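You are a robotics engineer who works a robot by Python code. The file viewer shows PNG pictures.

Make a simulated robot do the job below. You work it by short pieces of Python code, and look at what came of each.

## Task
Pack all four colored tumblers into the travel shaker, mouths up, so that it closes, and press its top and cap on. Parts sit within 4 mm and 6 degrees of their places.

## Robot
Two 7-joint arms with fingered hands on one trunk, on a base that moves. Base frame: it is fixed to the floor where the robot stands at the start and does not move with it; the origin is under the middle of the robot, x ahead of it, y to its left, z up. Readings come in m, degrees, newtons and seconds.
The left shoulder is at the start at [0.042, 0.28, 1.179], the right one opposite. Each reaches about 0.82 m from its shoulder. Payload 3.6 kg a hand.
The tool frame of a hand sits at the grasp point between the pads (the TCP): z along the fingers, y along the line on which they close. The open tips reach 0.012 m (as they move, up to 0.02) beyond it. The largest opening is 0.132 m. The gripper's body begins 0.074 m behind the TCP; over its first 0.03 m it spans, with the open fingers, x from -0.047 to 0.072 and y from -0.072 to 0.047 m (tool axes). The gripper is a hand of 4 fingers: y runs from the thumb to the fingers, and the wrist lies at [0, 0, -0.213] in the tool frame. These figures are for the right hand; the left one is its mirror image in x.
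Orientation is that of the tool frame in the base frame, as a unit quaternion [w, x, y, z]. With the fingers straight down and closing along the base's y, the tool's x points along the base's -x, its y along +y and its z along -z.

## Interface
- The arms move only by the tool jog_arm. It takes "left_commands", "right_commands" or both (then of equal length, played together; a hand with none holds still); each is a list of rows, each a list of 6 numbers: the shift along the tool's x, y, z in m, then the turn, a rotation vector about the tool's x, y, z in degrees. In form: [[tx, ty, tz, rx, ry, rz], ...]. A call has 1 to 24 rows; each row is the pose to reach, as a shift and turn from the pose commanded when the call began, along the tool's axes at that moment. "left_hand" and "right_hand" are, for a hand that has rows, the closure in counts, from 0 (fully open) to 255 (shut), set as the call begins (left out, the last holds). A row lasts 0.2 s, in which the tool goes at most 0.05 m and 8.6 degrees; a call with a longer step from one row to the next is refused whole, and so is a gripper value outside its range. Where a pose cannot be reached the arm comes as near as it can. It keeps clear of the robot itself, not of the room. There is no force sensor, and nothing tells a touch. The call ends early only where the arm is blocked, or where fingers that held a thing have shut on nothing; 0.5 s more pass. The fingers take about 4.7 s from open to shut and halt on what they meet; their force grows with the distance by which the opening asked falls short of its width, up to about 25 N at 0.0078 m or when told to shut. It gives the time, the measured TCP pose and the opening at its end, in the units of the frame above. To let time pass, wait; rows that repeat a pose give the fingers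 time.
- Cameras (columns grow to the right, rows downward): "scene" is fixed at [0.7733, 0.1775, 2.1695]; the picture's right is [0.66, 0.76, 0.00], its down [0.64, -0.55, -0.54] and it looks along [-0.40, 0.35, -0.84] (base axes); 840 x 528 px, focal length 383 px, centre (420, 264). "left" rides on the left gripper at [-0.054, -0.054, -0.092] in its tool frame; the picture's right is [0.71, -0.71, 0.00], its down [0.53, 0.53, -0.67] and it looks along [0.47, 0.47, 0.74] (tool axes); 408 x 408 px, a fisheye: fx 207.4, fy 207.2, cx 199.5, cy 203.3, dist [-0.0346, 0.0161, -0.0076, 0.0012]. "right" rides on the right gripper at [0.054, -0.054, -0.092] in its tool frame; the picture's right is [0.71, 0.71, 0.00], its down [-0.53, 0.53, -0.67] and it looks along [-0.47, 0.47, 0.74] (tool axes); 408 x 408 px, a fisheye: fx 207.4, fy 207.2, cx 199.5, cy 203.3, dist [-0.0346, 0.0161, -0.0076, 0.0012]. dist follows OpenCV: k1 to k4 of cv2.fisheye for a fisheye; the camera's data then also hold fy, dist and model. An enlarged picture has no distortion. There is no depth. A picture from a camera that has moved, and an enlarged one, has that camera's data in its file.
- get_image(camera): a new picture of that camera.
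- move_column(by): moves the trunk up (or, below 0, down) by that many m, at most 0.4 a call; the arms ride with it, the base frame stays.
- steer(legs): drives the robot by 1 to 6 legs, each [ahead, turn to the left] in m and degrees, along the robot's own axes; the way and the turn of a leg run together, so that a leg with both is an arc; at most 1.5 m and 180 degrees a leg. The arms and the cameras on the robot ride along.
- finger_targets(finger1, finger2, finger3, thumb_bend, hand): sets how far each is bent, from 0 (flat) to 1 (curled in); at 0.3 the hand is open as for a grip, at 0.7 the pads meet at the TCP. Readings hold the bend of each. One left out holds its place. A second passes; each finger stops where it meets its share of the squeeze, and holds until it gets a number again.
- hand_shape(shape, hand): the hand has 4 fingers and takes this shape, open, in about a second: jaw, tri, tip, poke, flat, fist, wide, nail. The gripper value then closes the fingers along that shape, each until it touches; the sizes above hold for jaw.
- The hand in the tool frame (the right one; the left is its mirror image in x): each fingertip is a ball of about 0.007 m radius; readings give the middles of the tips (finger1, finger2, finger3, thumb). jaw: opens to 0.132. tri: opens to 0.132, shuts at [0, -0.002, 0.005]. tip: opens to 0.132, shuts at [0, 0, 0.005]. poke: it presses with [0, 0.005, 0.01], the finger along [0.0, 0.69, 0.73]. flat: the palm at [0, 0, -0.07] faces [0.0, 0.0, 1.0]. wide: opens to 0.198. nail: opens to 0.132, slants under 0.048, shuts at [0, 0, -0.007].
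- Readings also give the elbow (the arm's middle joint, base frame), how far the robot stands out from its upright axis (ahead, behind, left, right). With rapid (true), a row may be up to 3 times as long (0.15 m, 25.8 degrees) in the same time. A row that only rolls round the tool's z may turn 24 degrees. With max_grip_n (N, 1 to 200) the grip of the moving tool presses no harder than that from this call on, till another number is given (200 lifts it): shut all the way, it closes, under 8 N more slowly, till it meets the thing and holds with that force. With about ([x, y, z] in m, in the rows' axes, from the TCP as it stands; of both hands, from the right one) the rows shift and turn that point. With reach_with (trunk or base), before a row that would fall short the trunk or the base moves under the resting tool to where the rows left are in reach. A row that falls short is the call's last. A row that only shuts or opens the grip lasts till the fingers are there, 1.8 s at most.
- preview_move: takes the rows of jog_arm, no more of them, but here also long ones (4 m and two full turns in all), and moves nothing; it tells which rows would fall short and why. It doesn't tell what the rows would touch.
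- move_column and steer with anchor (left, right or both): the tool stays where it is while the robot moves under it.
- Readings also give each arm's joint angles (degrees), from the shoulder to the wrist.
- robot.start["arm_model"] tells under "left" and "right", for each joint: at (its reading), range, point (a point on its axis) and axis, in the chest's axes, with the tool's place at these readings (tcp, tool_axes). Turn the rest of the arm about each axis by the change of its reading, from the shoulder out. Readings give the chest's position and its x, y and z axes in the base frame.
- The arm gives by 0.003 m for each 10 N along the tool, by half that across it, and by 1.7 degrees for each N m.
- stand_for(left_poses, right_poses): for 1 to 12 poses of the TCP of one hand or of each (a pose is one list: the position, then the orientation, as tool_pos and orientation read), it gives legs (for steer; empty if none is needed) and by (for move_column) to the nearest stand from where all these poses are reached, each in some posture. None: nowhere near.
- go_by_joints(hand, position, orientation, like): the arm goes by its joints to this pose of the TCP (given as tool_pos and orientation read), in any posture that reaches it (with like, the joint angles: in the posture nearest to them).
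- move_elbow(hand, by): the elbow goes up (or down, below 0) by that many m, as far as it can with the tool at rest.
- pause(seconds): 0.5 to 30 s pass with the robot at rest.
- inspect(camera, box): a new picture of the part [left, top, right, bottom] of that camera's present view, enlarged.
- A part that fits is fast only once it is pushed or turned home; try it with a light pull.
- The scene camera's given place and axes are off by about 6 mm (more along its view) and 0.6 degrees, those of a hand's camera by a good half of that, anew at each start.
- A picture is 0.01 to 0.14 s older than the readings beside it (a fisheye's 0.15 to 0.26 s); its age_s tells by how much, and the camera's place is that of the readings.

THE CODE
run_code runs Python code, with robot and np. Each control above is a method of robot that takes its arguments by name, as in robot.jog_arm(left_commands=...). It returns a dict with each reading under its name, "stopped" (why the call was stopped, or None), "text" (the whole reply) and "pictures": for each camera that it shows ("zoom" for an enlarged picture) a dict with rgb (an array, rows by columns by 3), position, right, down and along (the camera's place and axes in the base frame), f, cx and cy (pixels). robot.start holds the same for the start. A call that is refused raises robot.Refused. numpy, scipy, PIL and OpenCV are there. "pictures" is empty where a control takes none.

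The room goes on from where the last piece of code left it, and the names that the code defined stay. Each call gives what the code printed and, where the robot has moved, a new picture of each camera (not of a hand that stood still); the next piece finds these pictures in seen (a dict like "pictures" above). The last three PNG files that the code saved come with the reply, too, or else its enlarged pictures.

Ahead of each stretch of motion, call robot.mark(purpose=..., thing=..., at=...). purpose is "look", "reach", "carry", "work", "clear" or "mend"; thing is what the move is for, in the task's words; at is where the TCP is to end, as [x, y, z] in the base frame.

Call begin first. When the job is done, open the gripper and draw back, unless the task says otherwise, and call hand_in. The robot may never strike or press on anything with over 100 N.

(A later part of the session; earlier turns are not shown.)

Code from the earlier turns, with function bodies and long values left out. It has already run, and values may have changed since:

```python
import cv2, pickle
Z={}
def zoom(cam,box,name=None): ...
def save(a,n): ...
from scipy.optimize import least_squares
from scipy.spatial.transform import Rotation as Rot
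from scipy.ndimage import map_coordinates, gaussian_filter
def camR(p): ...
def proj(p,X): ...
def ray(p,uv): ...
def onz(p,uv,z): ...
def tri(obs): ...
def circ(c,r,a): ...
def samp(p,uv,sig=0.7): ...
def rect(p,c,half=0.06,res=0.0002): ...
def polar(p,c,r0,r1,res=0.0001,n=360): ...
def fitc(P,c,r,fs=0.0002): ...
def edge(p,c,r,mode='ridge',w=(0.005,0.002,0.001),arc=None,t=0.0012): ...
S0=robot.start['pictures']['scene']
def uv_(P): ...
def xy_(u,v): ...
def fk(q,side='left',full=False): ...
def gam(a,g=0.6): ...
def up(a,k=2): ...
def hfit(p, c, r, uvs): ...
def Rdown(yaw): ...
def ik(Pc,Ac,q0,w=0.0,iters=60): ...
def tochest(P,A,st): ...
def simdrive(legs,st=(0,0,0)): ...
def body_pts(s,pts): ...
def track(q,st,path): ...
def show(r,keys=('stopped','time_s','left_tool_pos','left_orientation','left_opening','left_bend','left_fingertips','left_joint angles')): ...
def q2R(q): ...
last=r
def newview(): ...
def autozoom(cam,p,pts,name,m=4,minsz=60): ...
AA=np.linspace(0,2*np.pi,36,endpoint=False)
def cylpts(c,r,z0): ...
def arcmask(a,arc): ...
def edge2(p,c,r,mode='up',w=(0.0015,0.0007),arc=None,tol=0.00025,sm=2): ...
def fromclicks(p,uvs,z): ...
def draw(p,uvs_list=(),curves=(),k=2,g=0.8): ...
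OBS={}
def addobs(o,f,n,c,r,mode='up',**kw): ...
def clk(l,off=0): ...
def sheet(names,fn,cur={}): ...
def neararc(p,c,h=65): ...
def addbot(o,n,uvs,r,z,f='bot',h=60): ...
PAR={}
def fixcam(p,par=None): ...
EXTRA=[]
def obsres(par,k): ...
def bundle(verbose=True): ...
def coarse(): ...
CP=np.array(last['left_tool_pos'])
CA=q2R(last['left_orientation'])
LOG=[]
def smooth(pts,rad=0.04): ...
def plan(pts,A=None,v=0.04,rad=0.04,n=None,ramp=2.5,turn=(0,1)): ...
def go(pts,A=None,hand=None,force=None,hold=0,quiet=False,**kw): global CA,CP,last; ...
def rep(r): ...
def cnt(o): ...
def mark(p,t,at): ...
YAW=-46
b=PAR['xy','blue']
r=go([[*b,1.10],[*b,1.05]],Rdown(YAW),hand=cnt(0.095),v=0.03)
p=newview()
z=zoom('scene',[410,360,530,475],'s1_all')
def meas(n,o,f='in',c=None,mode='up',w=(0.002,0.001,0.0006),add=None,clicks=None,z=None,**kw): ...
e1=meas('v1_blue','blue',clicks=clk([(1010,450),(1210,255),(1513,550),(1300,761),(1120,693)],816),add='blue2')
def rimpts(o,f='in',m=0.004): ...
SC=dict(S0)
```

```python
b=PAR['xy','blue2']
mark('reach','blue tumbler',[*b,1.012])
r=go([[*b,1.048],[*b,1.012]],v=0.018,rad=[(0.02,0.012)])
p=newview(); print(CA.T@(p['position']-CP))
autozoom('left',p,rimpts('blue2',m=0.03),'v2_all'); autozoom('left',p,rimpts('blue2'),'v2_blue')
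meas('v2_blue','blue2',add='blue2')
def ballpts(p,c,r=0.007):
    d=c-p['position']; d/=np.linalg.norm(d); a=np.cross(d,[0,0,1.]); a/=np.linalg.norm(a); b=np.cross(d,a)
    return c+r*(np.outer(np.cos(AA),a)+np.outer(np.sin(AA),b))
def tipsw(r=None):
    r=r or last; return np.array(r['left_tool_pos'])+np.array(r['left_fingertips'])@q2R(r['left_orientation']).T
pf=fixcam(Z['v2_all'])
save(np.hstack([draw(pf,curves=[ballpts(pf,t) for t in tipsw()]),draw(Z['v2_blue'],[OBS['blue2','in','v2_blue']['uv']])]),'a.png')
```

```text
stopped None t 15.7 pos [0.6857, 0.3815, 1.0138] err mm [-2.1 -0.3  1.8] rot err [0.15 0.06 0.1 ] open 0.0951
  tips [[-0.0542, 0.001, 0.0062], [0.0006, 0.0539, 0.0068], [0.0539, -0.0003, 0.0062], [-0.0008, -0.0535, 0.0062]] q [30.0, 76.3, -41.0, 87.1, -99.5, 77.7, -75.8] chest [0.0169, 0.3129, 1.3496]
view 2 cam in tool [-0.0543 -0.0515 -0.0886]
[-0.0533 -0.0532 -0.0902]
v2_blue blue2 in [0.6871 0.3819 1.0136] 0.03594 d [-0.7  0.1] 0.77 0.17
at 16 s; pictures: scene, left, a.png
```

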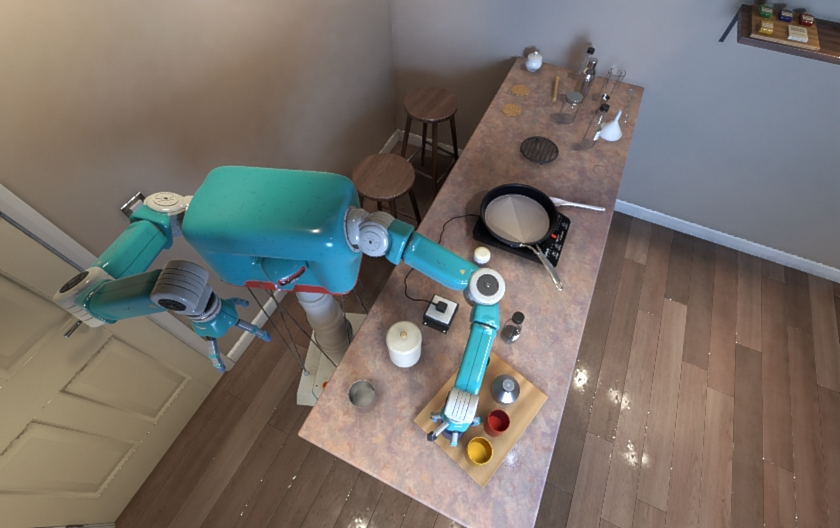

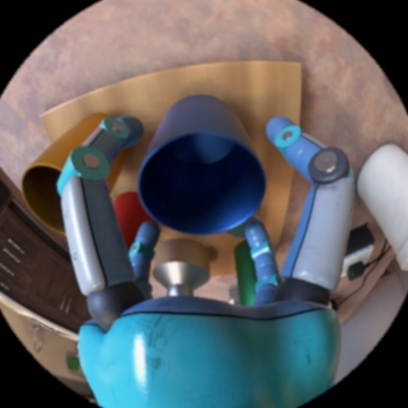

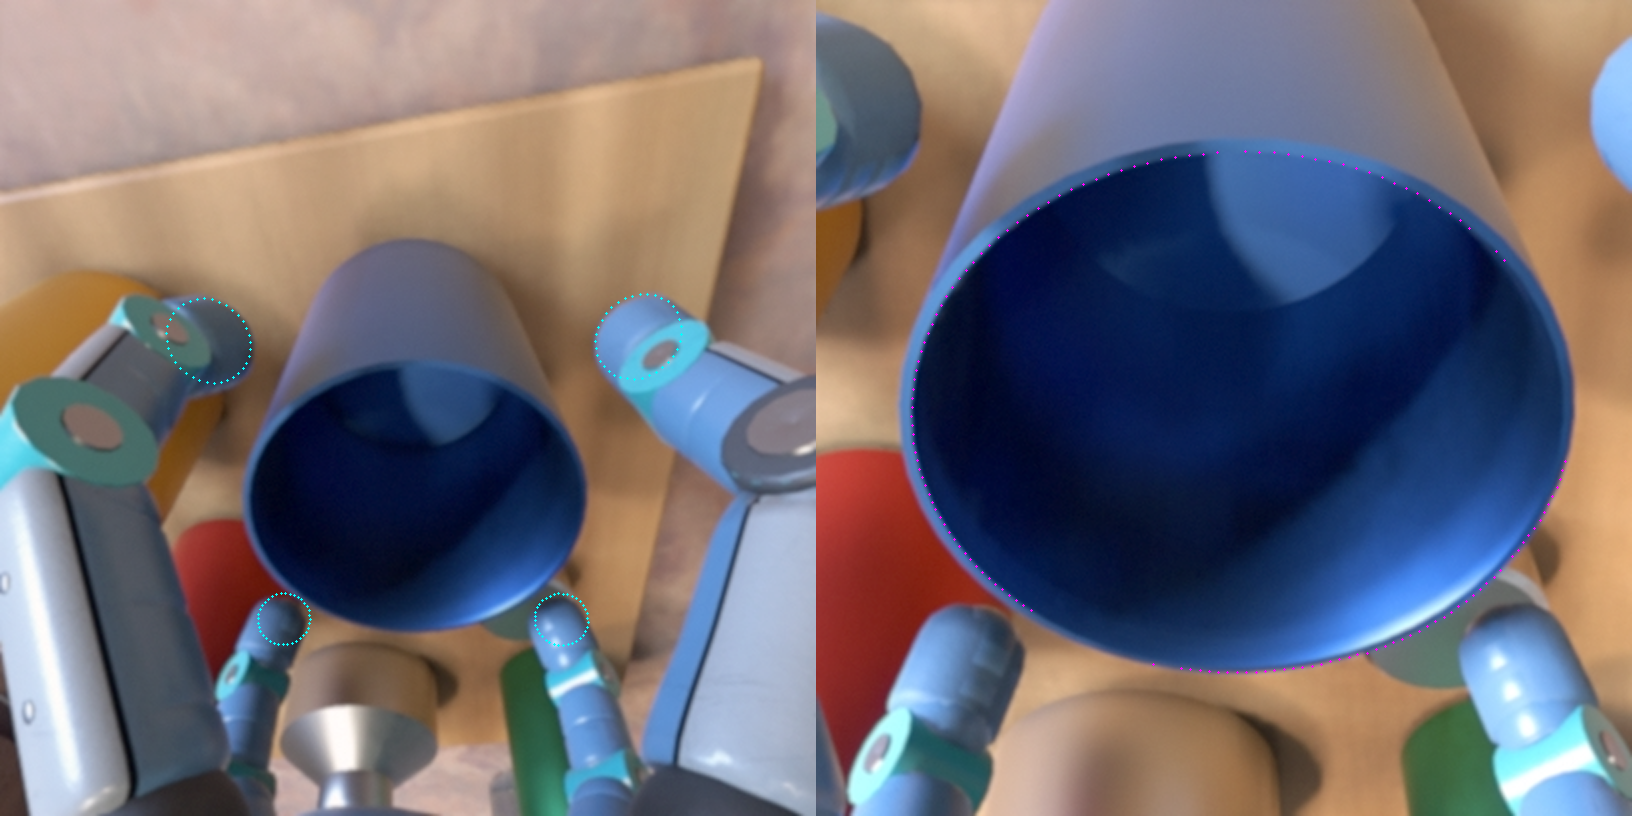

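```python
def grip(hand=255,force=None,n=1):
    global last
    a={} if force is None else dict(max_grip_n=force)
    r=robot.jog_arm(left_commands=[[0,0,0,0,0,0]]*n,left_hand=int(hand),**a); last=r; LOG.append((CP,CA,r)); rep(r); return r
mark('reach','blue tumbler',CP)
r=grip(255,10)
p=newview(); print(CA.T@(p['position']-CP))
autozoom('left',p,rimpts('blue2',m=0.02),'v3_all')
e=meas('v3_all','blue2')
pf=fixcam(Z['v3_all'])
save(draw(pf,[e['uv']],curves=[ballpts(pf,t) for t in tipsw()]),'a.png')
```

```text
stopped None t 17.7 pos [0.6861, 0.3814, 1.0135] err mm [-1.7 -0.4  1.5] rot err [0.15 0.06 0.1 ] open 0.0685
  tips [[-0.0424, 0.0, 0.0048], [-0.0007, 0.0403, 0.0056], [0.0377, 0.0003, 0.0053], [-0.0006, -0.0403, 0.0053]] q [30.0, 76.2, -41.0, 87.0, -99.5, 77.7, -75.8] chest [0.017, 0.3128, 1.3495]
view 3 cam in tool [-0.0542 -0.0515 -0.0887]
[-0.0535 -0.053  -0.09  ]
v3_all blue2 in [0.687  0.382  1.0136] 0.03599 d [-0.8  0.3] 0.68 0.16
at 18 s; pictures: scene, left, a.png
```

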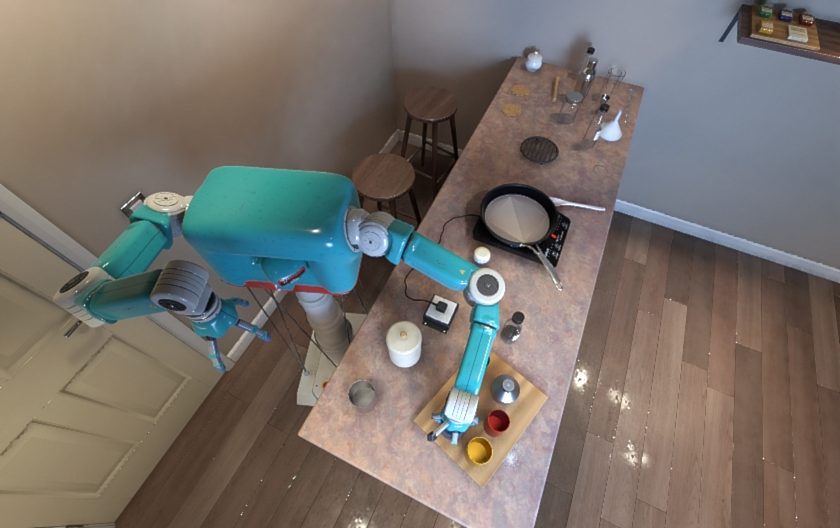

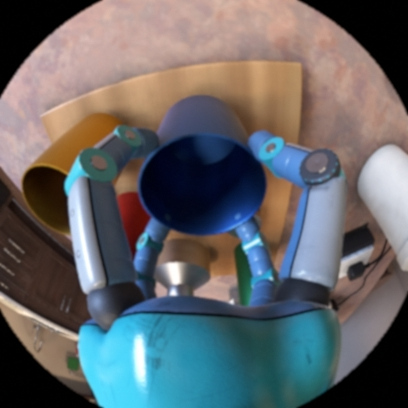

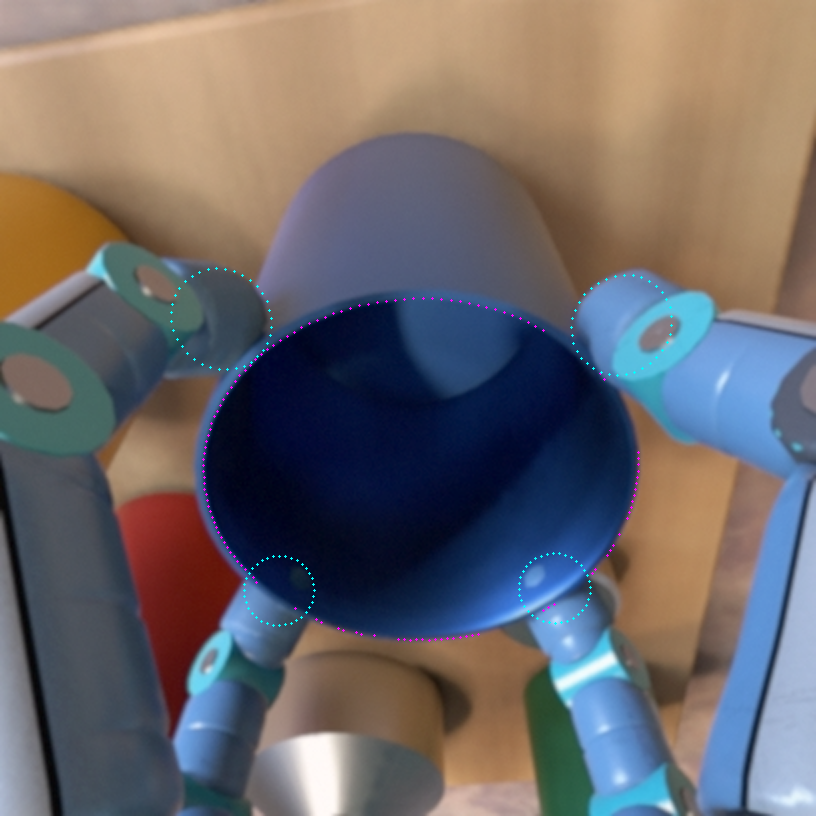

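```python
Z['v3_blue']=Z['v3_all']
B=PAR['xy','body']+[0.0007,0]
GR=dict(P=CP.copy(),view=3)
mark('carry','blue tumbler',[*B,1.01])
r=go([[*CP[:2],1.085],[*B,1.115],[*B,1.094]],v=0.035,rad=[(0.055,0.07),(0.05,0.018)],ramp=3)
p=newview(); print(CA.T@(p['position']-CP))
held=np.array([*CP[:2],CP[2]+0.0016])
autozoom('left',p,circ(held,0.045,AA),'v4_rim'); autozoom('left',p,rimpts('body',m=0.006),'v4_body')
autozoom('scene',fixcam(SC),np.r_[rimpts('body'),circ(held,0.04,AA)],'s4')
pr=robot.get_image(camera='right')['pictures']['right']
autozoom('right',pr,np.r_[rimpts('body'),circ(held,0.04,AA)],'r4'); Z['r4']['view']='r4'
save(np.hstack([up(gam(Z[n]['rgb'],.8)) for n in ('v4_rim','v4_body')]),'a.png'); save(Z['s4']['rgb'],'b.png'); save(up(gam(Z['r4']['rgb'],.7)),'c.png')
```

```text
stopped None t 20.8 pos [0.4513, 0.2284, 1.0952] err mm [ 0.6 -0.6  1.2] rot err [0.15 0.06 0.1 ] open 0.0685
  tips [[-0.0424, 0.0, 0.0048], [-0.0007, 0.0403, 0.0056], [0.0377, 0.0003, 0.0053], [-0.0006, -0.0403, 0.0053]] q [48.2, 58.8, -47.5, 124.1, -103.3, 99.4, -21.6] chest [0.0171, 0.3127, 1.3495]
view 4 cam in tool [-0.0546 -0.0542 -0.0919]
[-0.0558 -0.0542 -0.0929]
at 21 s; pictures: scene, left, a.png, b.png, c.png
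```

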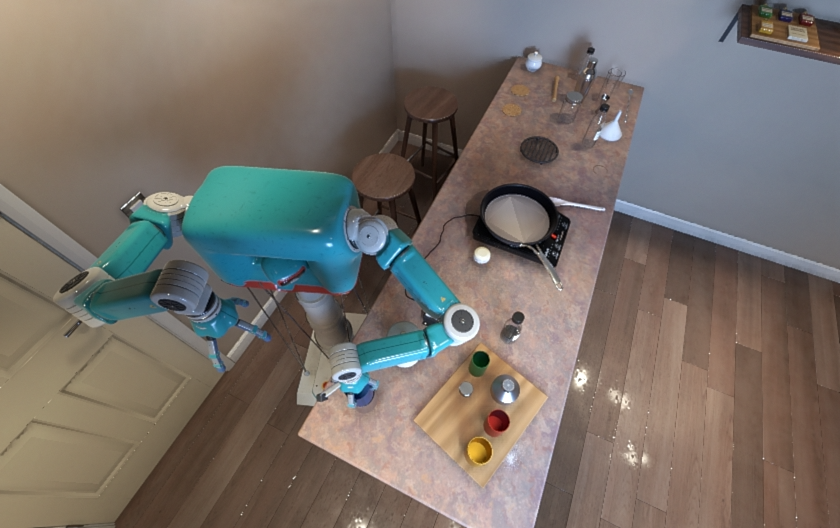

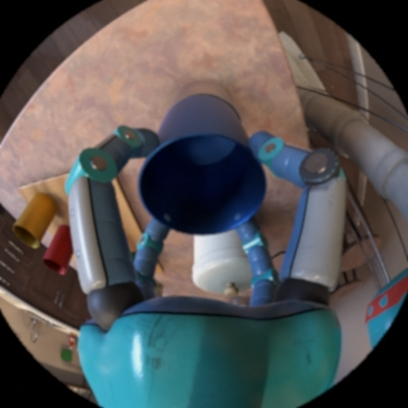

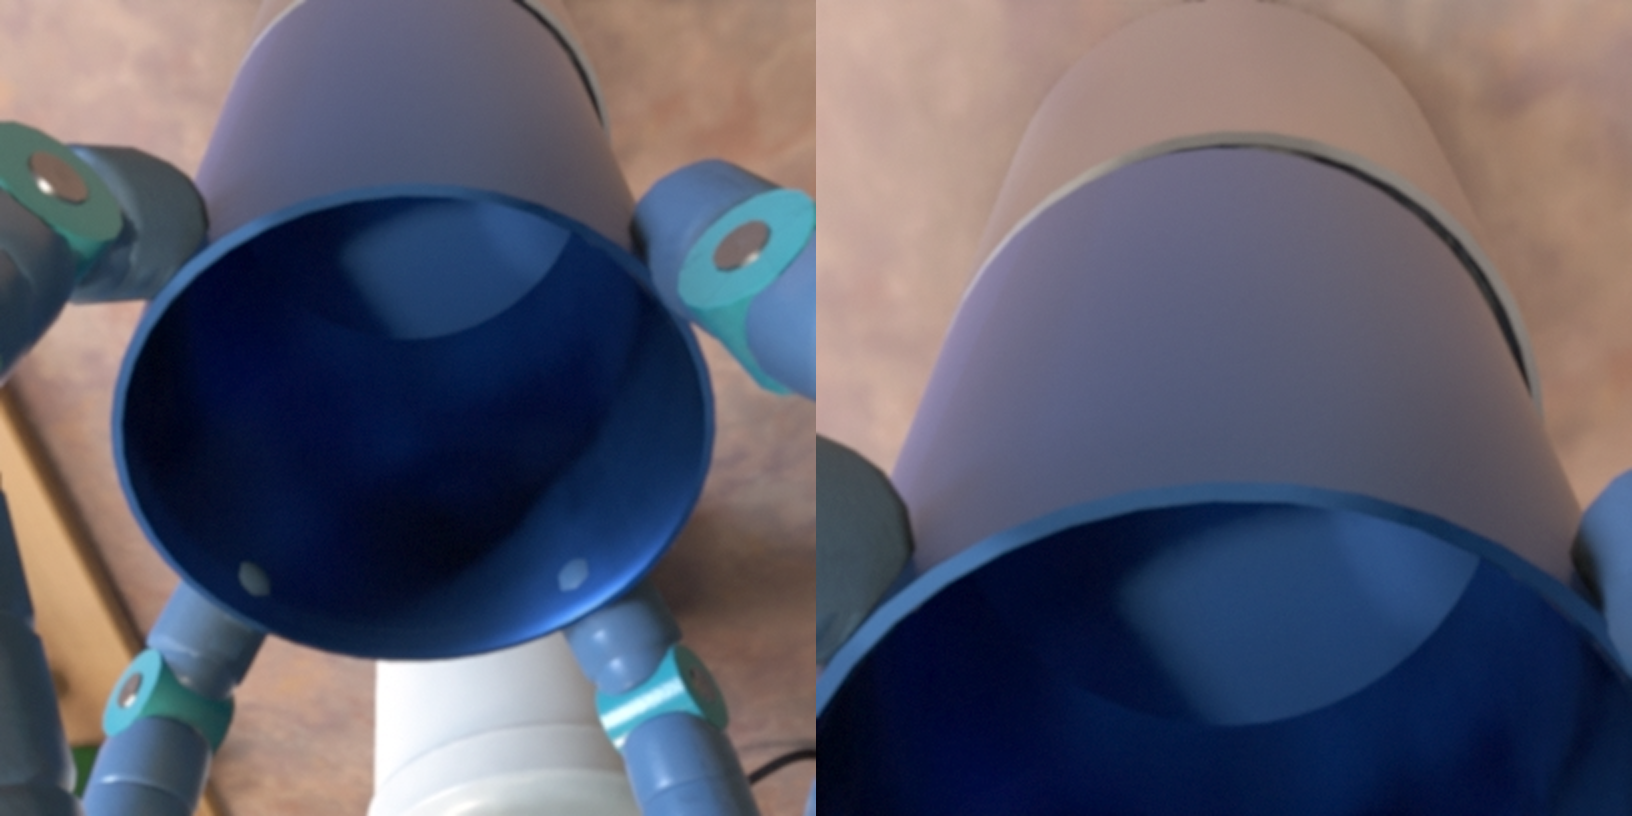

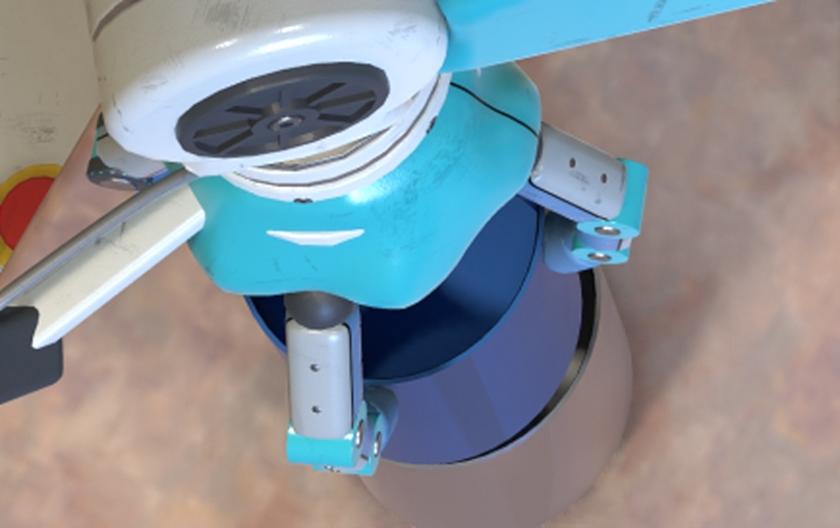

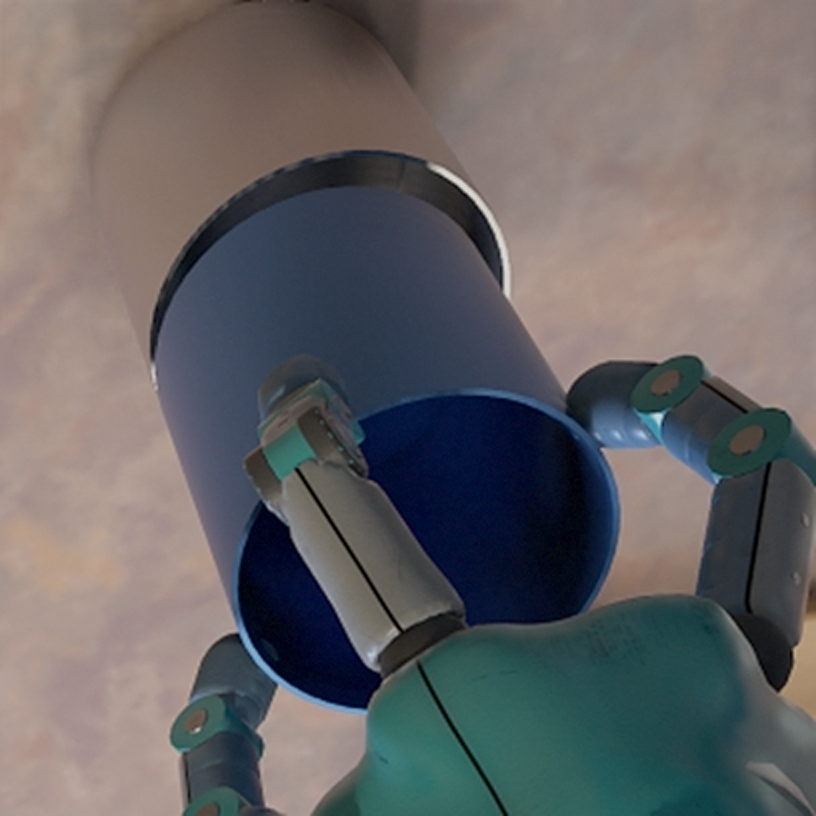

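```python
def chan(I,ch):
    if ch is None: return I.sum(-1)
    return I@np.array(ch,float)
def arcfit(pf,c,r,sign,arc,ch=None,rng=0.004,w=0.0004,cap=None):
    a=np.linspace(0,2*np.pi,180,endpoint=False); a=a[arcmask(a,arc)]; res=0.00005
    ds=np.arange(-rng*1.5-0.001,rng*1.5+0.001,res)
    I=np.stack([samp(pf,proj(pf,circ(c,r+d,a)),0.5) for d in ds])
    if sign==0: S=np.linalg.norm(np.gradient(gaussian_filter(I,(2,0.5,0)),axis=0),axis=-1)
    else: S=np.gradient(gaussian_filter(chan(I,ch),(2,0.5)),axis=0)*sign
    Sq=np.sign(S)*np.sqrt(np.abs(S)); g=np.arange(-rng,rng+1e-9,0.0001); X,Y=np.meshgrid(g,g)
    rad=X[...,None]*np.cos(a)+Y[...,None]*np.sin(a); tan=-X[...,None]*np.sin(a)+Y[...,None]*np.cos(a); D=rad-tan**2/(2*r)
    sc=Sq[np.round((D-ds[0])/res).astype(int),np.arange(len(a))].sum(-1); i,j=np.unravel_index(sc.argmax(),sc.shape)
    S2=np.where(np.abs(ds[:,None]-D[i,j])<w,S,-1e9); k=S2.argmax(0); st=S2.max(0)
    ok=(np.abs(ds[k]-D[i,j])<w-0.0001)&(st>0.25*np.percentile(st,75))
    P=circ(c,r+ds[k],a)[ok]
    s=least_squares(lambda q:np.hypot(P[:,0]-q[0],P[:,1]-q[1])-r,[c[0]+X[i,j],c[1]+Y[i,j]],loss='cauchy',f_scale=0.00015,x_scale=0.001)
    return dict(uv=proj(pf,P),c=np.r_[s.x,c[2]],r=r,n=int(ok.sum()),sd=s.fun.std(),p=pf)
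def relfit(names,tc,tr,hc,hr,tsign=1,hsign=-1,tch=None,hch=None,h=70,fn='a.png',arcs={}):
    D=[];ims=[]
    for n in names:
        pf=fixcam(Z[n]); arc=arcs.get(n,neararc(pf,tc,h)); t=arcfit(pf,tc,tr,tsign,arc,tch); o=t['c']-tc
        pf=dict(pf); pf['position']=pf['position']-o
        e=arcfit(pf,hc,hr,hsign,arc,hch,rng=0.003); D.append((pf,t,e))
        print(n,'target off',np.round(o*1000,1),t['n'],round(t['sd']*1000,2),'held-target',np.round((e['c']-tc)*1000,1),e['n'],round(e['sd']*1000,2))
    f=lambda q:np.concatenate([np.hypot(*(onz(pf,e['uv'],q[2])[:,:2]-q[:2]).T)-hr for pf,t,e in D]+[[0.05*(q[2]-hc[2])]])
    s=least_squares(f,hc,loss='soft_l1',f_scale=0.0002,x_scale=0.001); print('joint held-target mm',np.round((s.x-tc)*1000,2),'sd',round(s.fun.std()*1000,2))
    for pf,t,e in D:
        im=draw(pf,[t['uv']],[onz(pf,e['uv'],hc[2])]); uv=t['uv']*2; c=(uv.min(0)+uv.max(0))/2; hh=(uv.max(0)-uv.min(0)).max()/2+50
        M=np.array([[320/hh,0,320-c[0]*320/hh],[0,320/hh,320-c[1]*320/hh]]); ims.append(cv2.warpAffine(im,M,(640,640)))
    save(np.hstack(ims),fn)
    return s.x-tc,D
tc=np.r_[PAR['xy','body'],PAR['f','body','in'][0]]
d,D=relfit(['v4_body','s4','r4'],tc,0.0387,tc+[0,0,0.008],0.0369,hch=[0,0,1])
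```

```text
v4_body target off [-0.1  1.4  0. ] 49 0.14 held-target [ 1.1 -2.9  8. ] 40 0.08
s4 target off [-0.3  0.1  0. ] 55 0.1 held-target [ 2.  -2.8  8. ] 48 0.1
r4 target off [0.3 0.4 0. ] 51 0.14 held-target [ 2.3 -2.   8. ] 63 0.07
joint held-target mm [ 2.04 -2.74  8.84] sd 0.38
at 21 s; pictures: a.png
```

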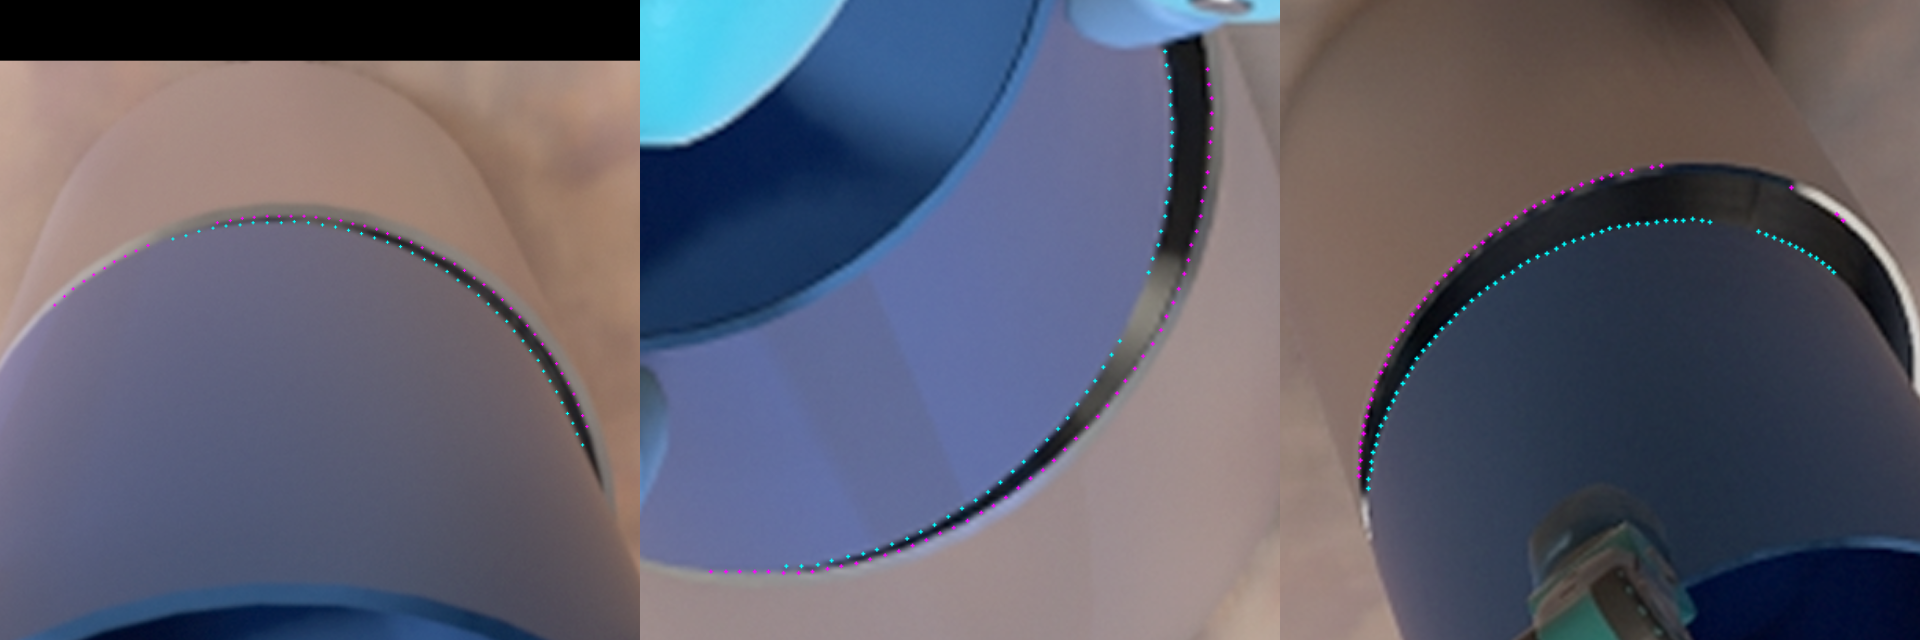

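```python
def relfit(views,tc,hc,hr,hsign=-1,tch=None,hch=None,h=70,fn='a.png',arcs={}):
    D=[];ims=[]
    for n,tr,tsign in views:
        pf=fixcam(Z[n]); arc=arcs.get(n,neararc(pf,tc,h)); t=arcfit(pf,tc,tr,tsign,arc,tch,rng=0.003); o=t['c']-tc
        pf=dict(pf); pf['position']=pf['position']-o
        e=arcfit(pf,hc,hr,hsign,arc,hch,rng=0.0035); D.append((pf,t,e,o))
        print(n,'target off',np.round(o*1000,1),t['n'],round(t['sd']*1000,2),'held-target',np.round((e['c']-tc)*1000,1),e['n'],round(e['sd']*1000,2))
    f=lambda q:np.concatenate([np.hypot(*(onz(pf,e['uv'],q[2])[:,:2]-q[:2]).T)-hr for pf,t,e,o in D]+[[0.05*(q[2]-hc[2])]])
    s=least_squares(f,hc,loss='soft_l1',f_scale=0.0002,x_scale=0.001); print('joint held-target mm',np.round((s.x-tc)*1000,2),'sd',round(s.fun.std()*1000,2))
    for pf,t,e,o in D:
        im=draw(pf,[t['uv']],[onz(pf,e['uv'],hc[2])]); uv=t['uv']*2; c=(uv.min(0)+uv.max(0))/2; hh=(uv.max(0)-uv.min(0)).max()/2+50
        M=np.array([[320/hh,0,320-c[0]*320/hh],[0,320/hh,320-c[1]*320/hh]]); ims.append(cv2.warpAffine(im,M,(640,640)))
    save(np.hstack(ims),fn)
    return s.x-tc,D
d,D=relfit([('v4_body',.0387,1),('s4',.0387,1),('r4',.0399,1)],tc,tc+[0,0,0.008],0.0369,hch=[0,0,1],arcs={'v4_body':[-160,-85]})
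def heldrim(n,c,ri,ro,o=np.zeros(3),ch=None):
    # inner edge on the near half, outer edge on the far half; solves x,y,z
    pf=fixcam(Z[n]); pf['position']=pf['position']-o; a=neararc(pf,c,0)[0]
    e1=arcfit(pf,c,ri,1,[a-70,a+70],ch); e2=arcfit(pf,c,ro,0,[a+80,a+280])
    f=lambda q:np.r_[np.hypot(*(onz(pf,e1['uv'],q[2])[:,:2]-q[:2]).T)-ri,np.hypot(*(onz(pf,e2['uv'],q[2])[:,:2]-q[:2]).T)-ro]
    s=least_squares(f,e1['c'],loss='soft_l1',f_scale=0.0002,x_scale=0.001); print('rim',s.x,'sd',round(s.fun.std()*1000,2),e1['n'],e2['n'])
    return s.x,draw(pf,[e1['uv'],e2['uv']])
rc,im=heldrim('v4_rim',held+[0.001,-0.002,0.001],0.0356,0.0369,D[0][3]); save(im,'b.png')
print('rim-target',np.round((rc-tc)*1000,1))
```

```text
v4_body target off [-0.3  1.5  0. ] 38 0.06 held-target [ 1.3 -3.   8. ] 34 0.09
s4 target off [-0.3  0.1  0. ] 55 0.1 held-target [ 2.  -2.8  8. ] 48 0.1
r4 target off [1.  1.4 0. ] 60 0.07 held-target [ 1.5 -3.1  8. ] 61 0.08
joint held-target mm [ 1.79 -2.9   7.28] sd 0.18
rim [0.4518 0.2256 1.0974] sd 0.3 49 76
rim-target [ 1.8 -3.4 98.8]
at 21 s; pictures: a.png, b.png
```

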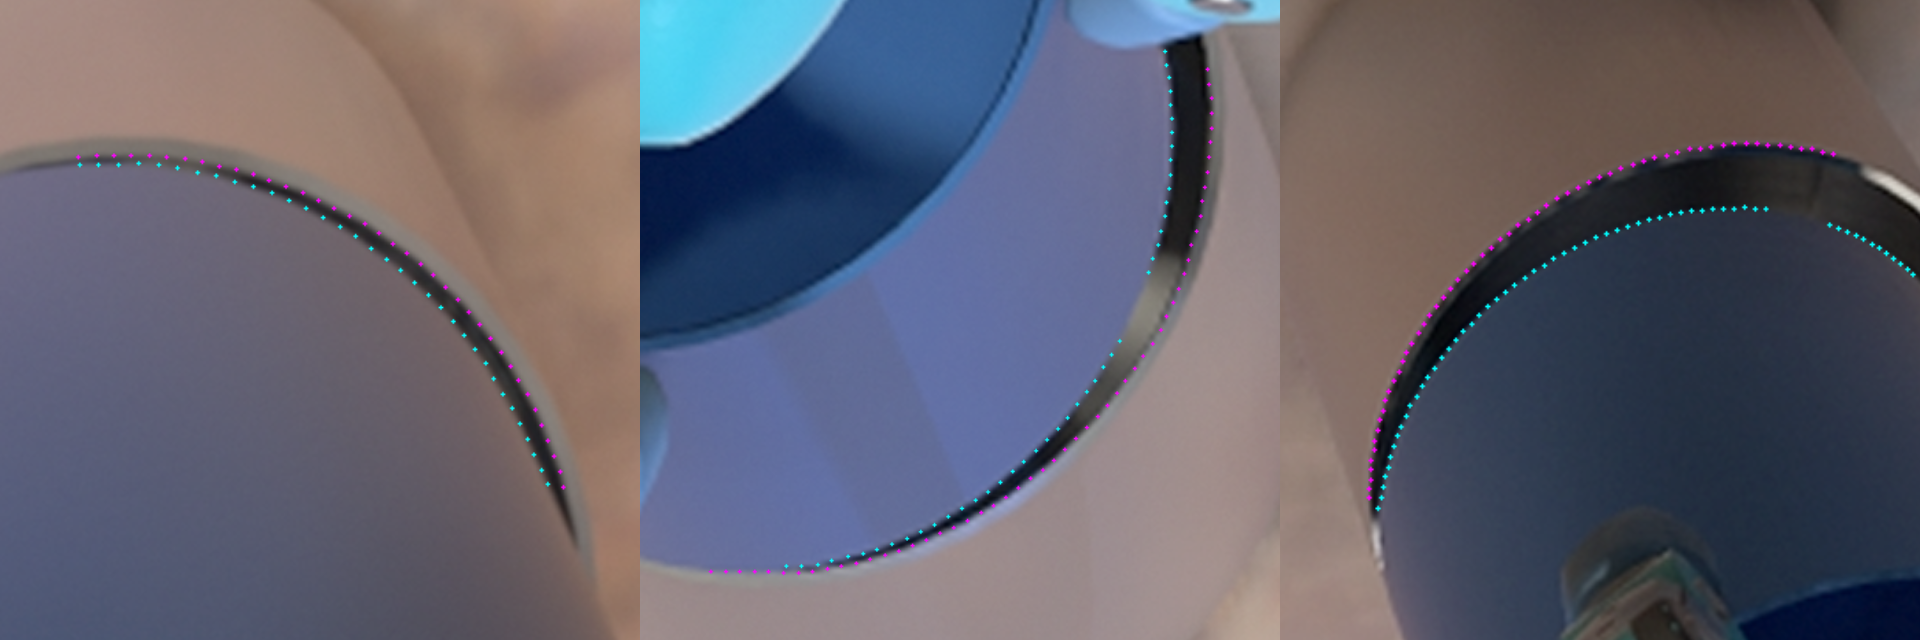

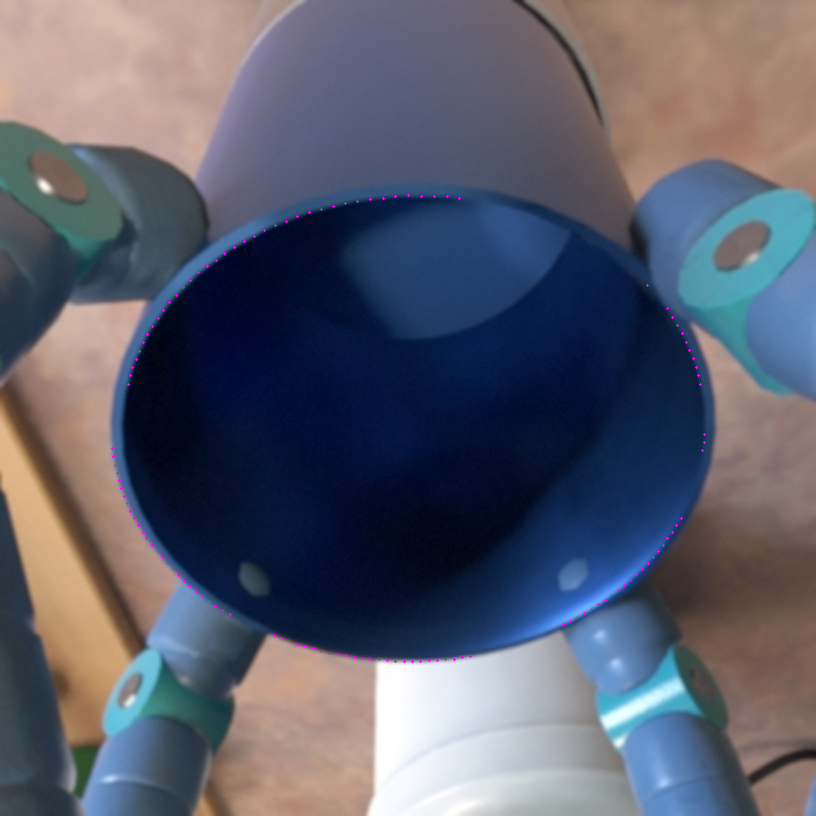

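```python
H0=CP.copy(); B=CP[:2]+[-0.0017,0.0029]
mark('carry','blue tumbler',[*B,H0[2]-0.083])
r=go([[*B,H0[2]-0.002],[*B,H0[2]-0.016]],v=0.004,rad=0.001,ramp=1)
def shots(tag,tc,R=0.045,zt=None):
    p=newview(); print(CA.T@(p['position']-CP)); ring=circ(tc,R,AA)
    autozoom('left',p,circ(CP+[0,0,0.002],0.045,AA),'vr'+tag); autozoom('left',p,ring,'v'+tag)
    autozoom('scene',fixcam(SC),ring,'s'+tag); autozoom('right',pr,ring,'r'+tag); Z['r'+tag]['view']='r4'
    save(np.hstack([cv2.resize(gam(Z[n]['rgb'][:,156:684] if n[0]=='s' else Z[n]['rgb'],.75).astype(np.uint8),(640,640),interpolation=cv2.INTER_CUBIC) for n in ('v'+tag,'s'+tag,'r'+tag)]),'shots.png')
shots('5',tc)
d,D=relfit([('v5',.0387,1),('s5',.0387,1),('r5',.0399,1)],tc,tc+[0,0,-0.008],0.0369,hch=[0,0,1])
rc,im=heldrim('vr5',CP+[0.001,-0.003,0.003],0.0356,0.0369,D[0][3]); print('rim-target',np.round((rc-tc)*1000,1))
```

```text
stopped None t 22.5 pos [0.4475, 0.2327, 1.0801] err mm [-1.5  0.8  2.1] rot err [0.  0.  0.1] open 0.0685
  tips [[-0.0424, 0.0, 0.0048], [-0.0007, 0.0403, 0.0056], [0.0377, 0.0003, 0.0053], [-0.0006, -0.0403, 0.0053]] q [46.2, 58.8, -48.6, 124.7, -105.7, 97.8, -21.7] chest [0.0171, 0.3126, 1.3495]
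view 5 cam in tool [-0.0558 -0.0531 -0.0913]
[-0.0542 -0.0535 -0.0934]
v5 target off [-0.2  1.2  0. ] 70 0.03 held-target [-0.5  0.9 -8. ] 59 0.12
s5 target off [-0.2  0.1  0. ] 58 0.05 held-target [-0.8  0.8 -8. ] 60 0.1
r5 target off [1.3 2.7 0. ] 44 0.14 held-target [ 2.5  0.4 -8. ] 49 0.16
joint held-target mm [ 0.08  0.26 -4.08] sd 0.43
rim [0.4495 0.2305 1.0815] sd 0.28 48 77
rim-target [-0.5  1.5 82.9]
at 22 s; pictures: scene, left, shots.png, a.png
```

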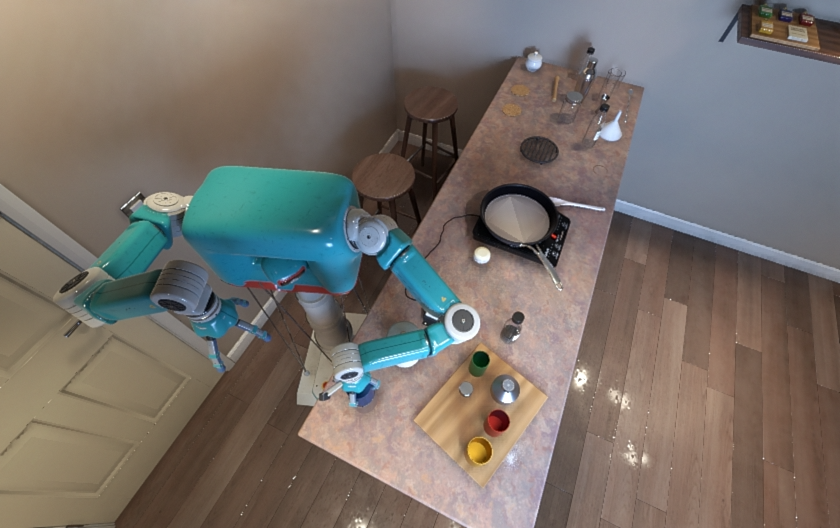

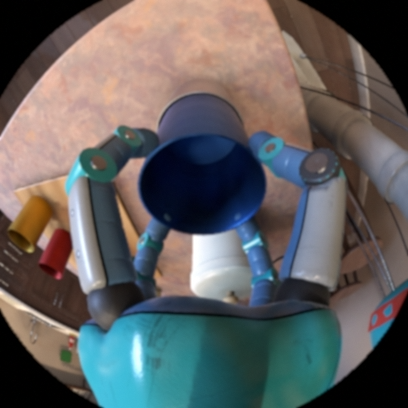

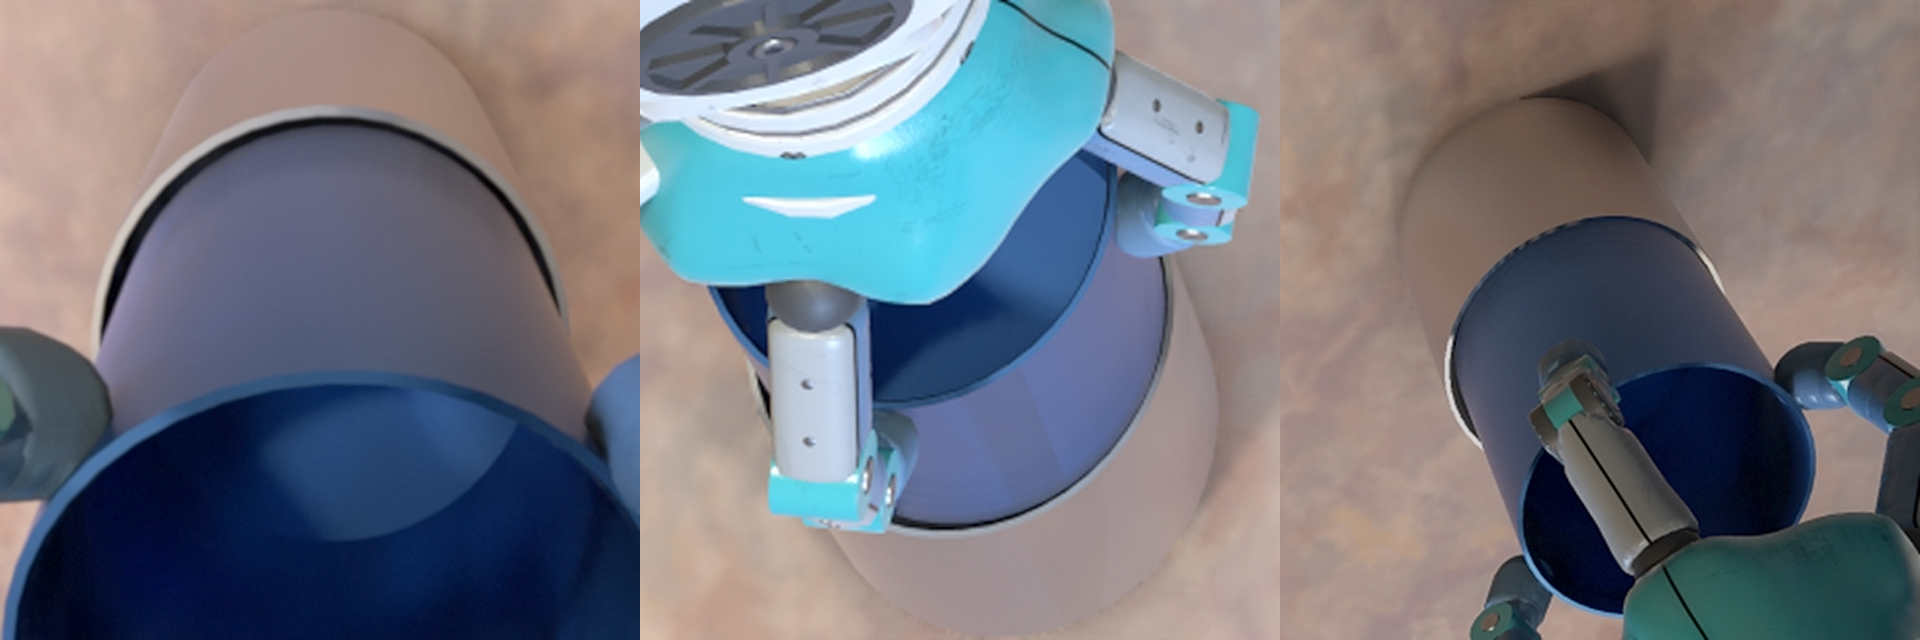

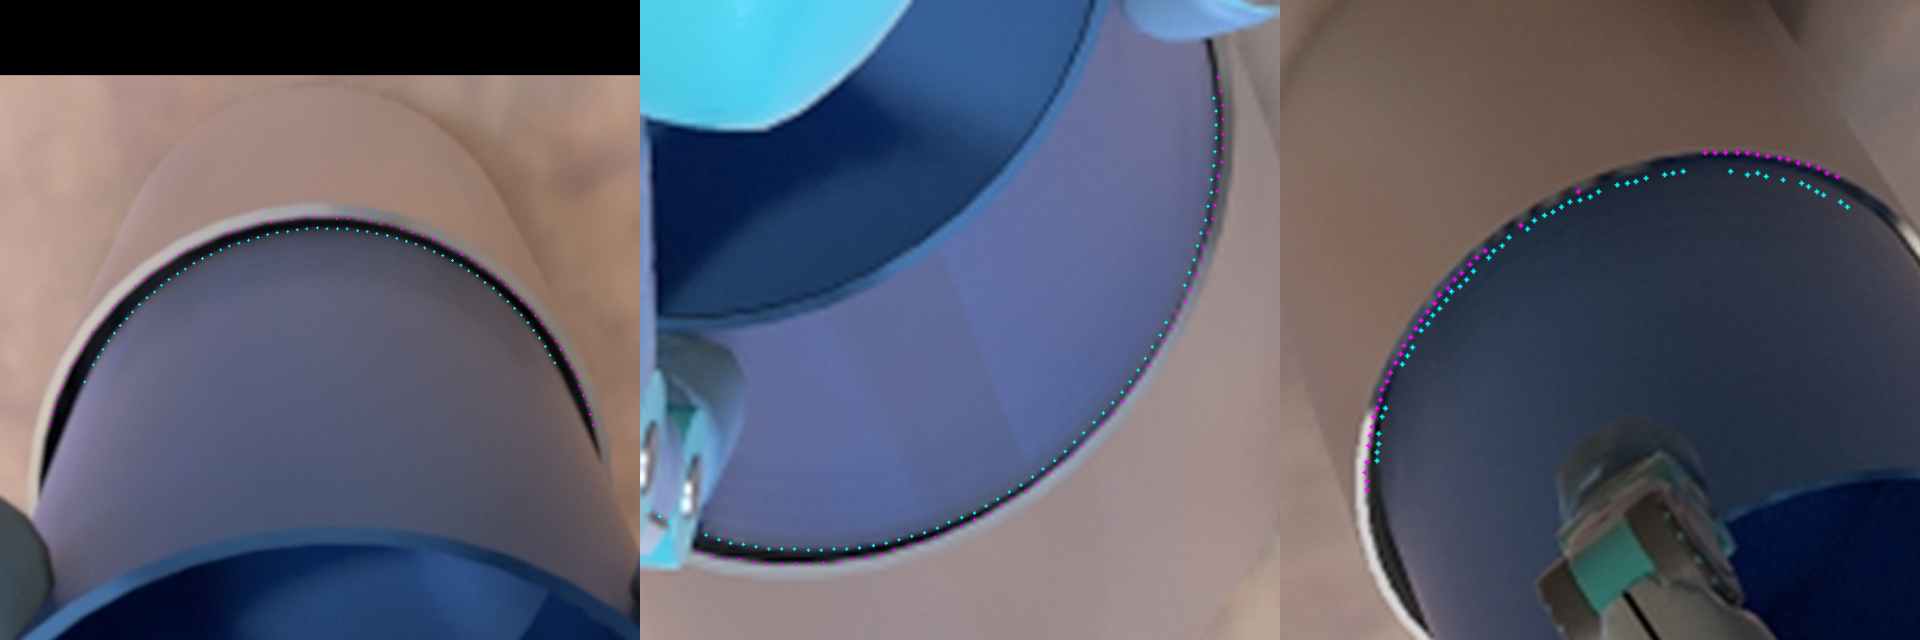

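```python
B=CP[:2]+[0.0004,-0.0009]
r=go([[*B,CP[2]-0.067]],v=0.012,ramp=2)
shots('6',tc)
for n in ('v6','s6'):
    pf=fixcam(Z[n]); t=arcfit(pf,tc,.0387,1,neararc(pf,tc,40),rng=0.003); print(n,np.round((t['c']-tc)*1000,1),t['n'],t['sd'])
rc,im=heldrim('vr6',CP+[0.001,-0.001,0.003],0.0356,0.0369); print('rim-target',np.round((rc-tc)*1000,1))
```

```text
stopped None t 24.6 pos [0.4483, 0.2317, 1.0104] err mm [-1.1  0.7 -0.6] rot err [0.15 0.06 0.1 ] open 0.0678
  tips [[-0.0424, 0.0, 0.0048], [-0.0007, 0.0403, 0.0056], [0.0377, 0.0003, 0.0053], [-0.0006, -0.0403, 0.0053]] q [40.8, 56.0, -54.1, 119.9, -115.0, 91.5, -24.7] chest [0.0172, 0.3126, 1.3495]
view 6 cam in tool [-0.0548 -0.0521 -0.0911]
[-0.0538 -0.0524 -0.0903]
v6 [-0.1  1.4  0. ] 39 2.721839061731156e-05
s6 [-0.2  0.   0. ] 33 3.7575803636250996e-05
rim [0.4497 0.2314 1.0121] sd 0.17 47 39
rim-target [-0.3  2.4 13.6]
at 25 s; pictures: scene, left, shots.png
```

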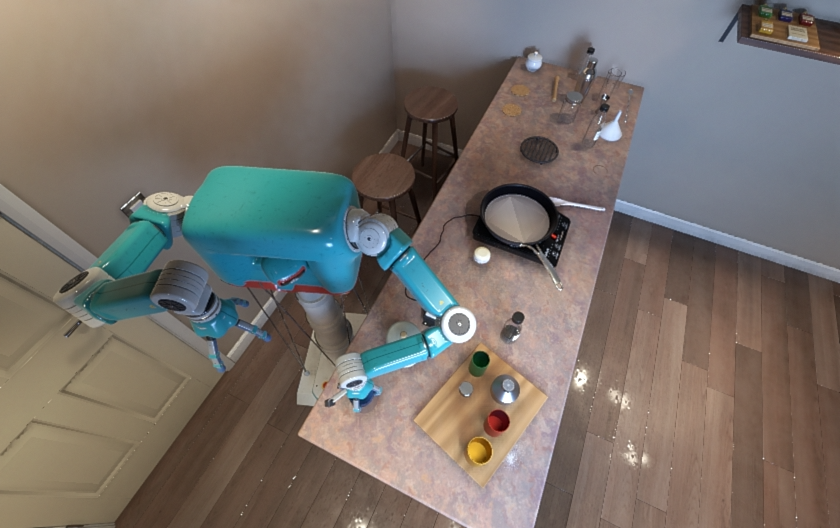

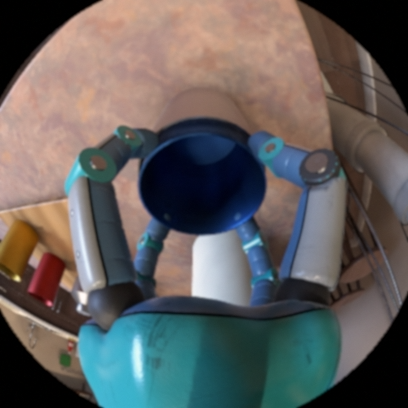

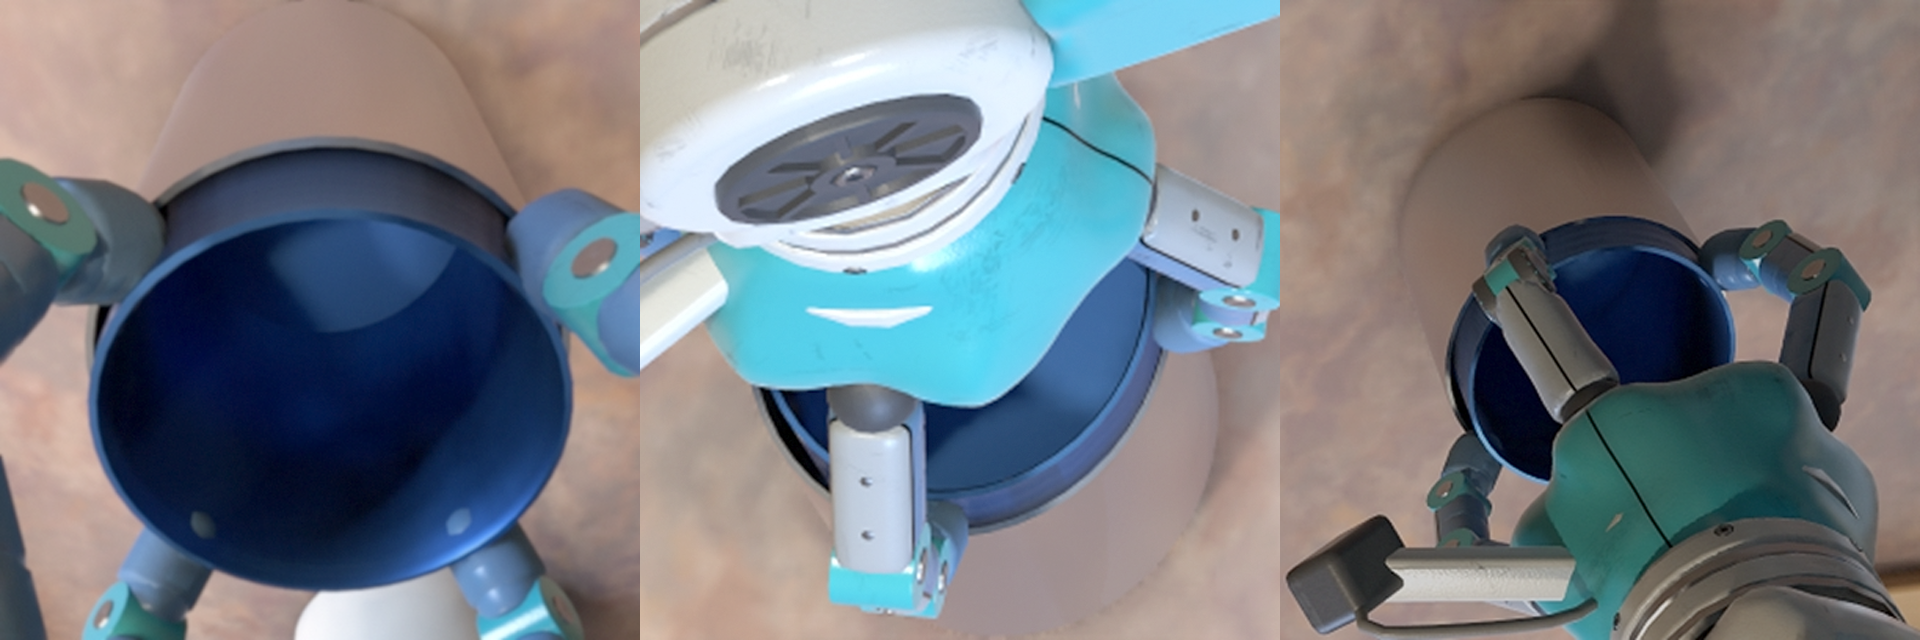

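```python
mark('clear','blue tumbler',CP)
r=grip(cnt(0.088))
shots('7',tc)
rc,im=heldrim('vr7',tc+[0.0,0.001,0.006],0.0356,0.0369); print('rim-target',np.round((rc-tc)*1000,1)); save(im,'a.png')
for n in ('v7','s7'):
    pf=fixcam(Z[n]); t=arcfit(pf,tc,.0387,1,neararc(pf,tc,40),rng=0.003); print(n,np.round((t['c']-tc)*1000,1),t['n'],t['sd'])
def scenecheck(lst,tag='x'):
    out={}
    for o,f,m in lst:
        autozoom('scene',fixcam(SC),rimpts(o,f),'s%s_'%tag+o); out[o]=meas('s%s_'%tag+o,o,f,mode=m)
    return out
scenecheck((('yellow','in','up'),('red','in','up'),('green','in','up'),('top','sh','any')))
```

```text
stopped None t 25.8 pos [0.4482, 0.2319, 1.0133] err mm [-1.2  0.9  2.3] rot err [0.15 0.06 0.1 ] open 0.0873
  tips [[-0.052, 0.0003, 0.0057], [-0.0001, 0.0504, 0.0064], [0.0504, 0.0004, 0.0058], [-0.0009, -0.0504, 0.0059]] q [40.8, 56.0, -54.1, 120.0, -114.9, 91.5, -24.7] chest [0.017, 0.3127, 1.3495]
view 7 cam in tool [-0.0541 -0.0519 -0.0909]
[-0.0529 -0.0521 -0.093 ]
rim [0.45   0.2234 1.0147] sd 0.42 45 18
rim-target [ 0.  -5.6 16.1]
v7 [-0.2  2.5  0. ] 40 3.994201071649375e-05
s7 [-0.3  0.1  0. ] 39 4.5658017428142055e-05
sx_yellow yellow in [0.7887 0.3858 1.0172] 0.03261 d [-0. -0.] 1.0 0.04
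sx_red red in [0.7695 0.4807 1.0202] 0.02961 d [-0. -0.] 1.0 0.06
sx_green green in [0.6118 0.5669 1.0241] 0.02655 d [ 0.  -0.1] 0.94 0.06
sx_top top sh [0.7185 0.5814 0.9626] 0.04309 d [-0.  -0.1] 1.0 0.05
at 26 s; pictures: scene, left, shots.png, a.png
```

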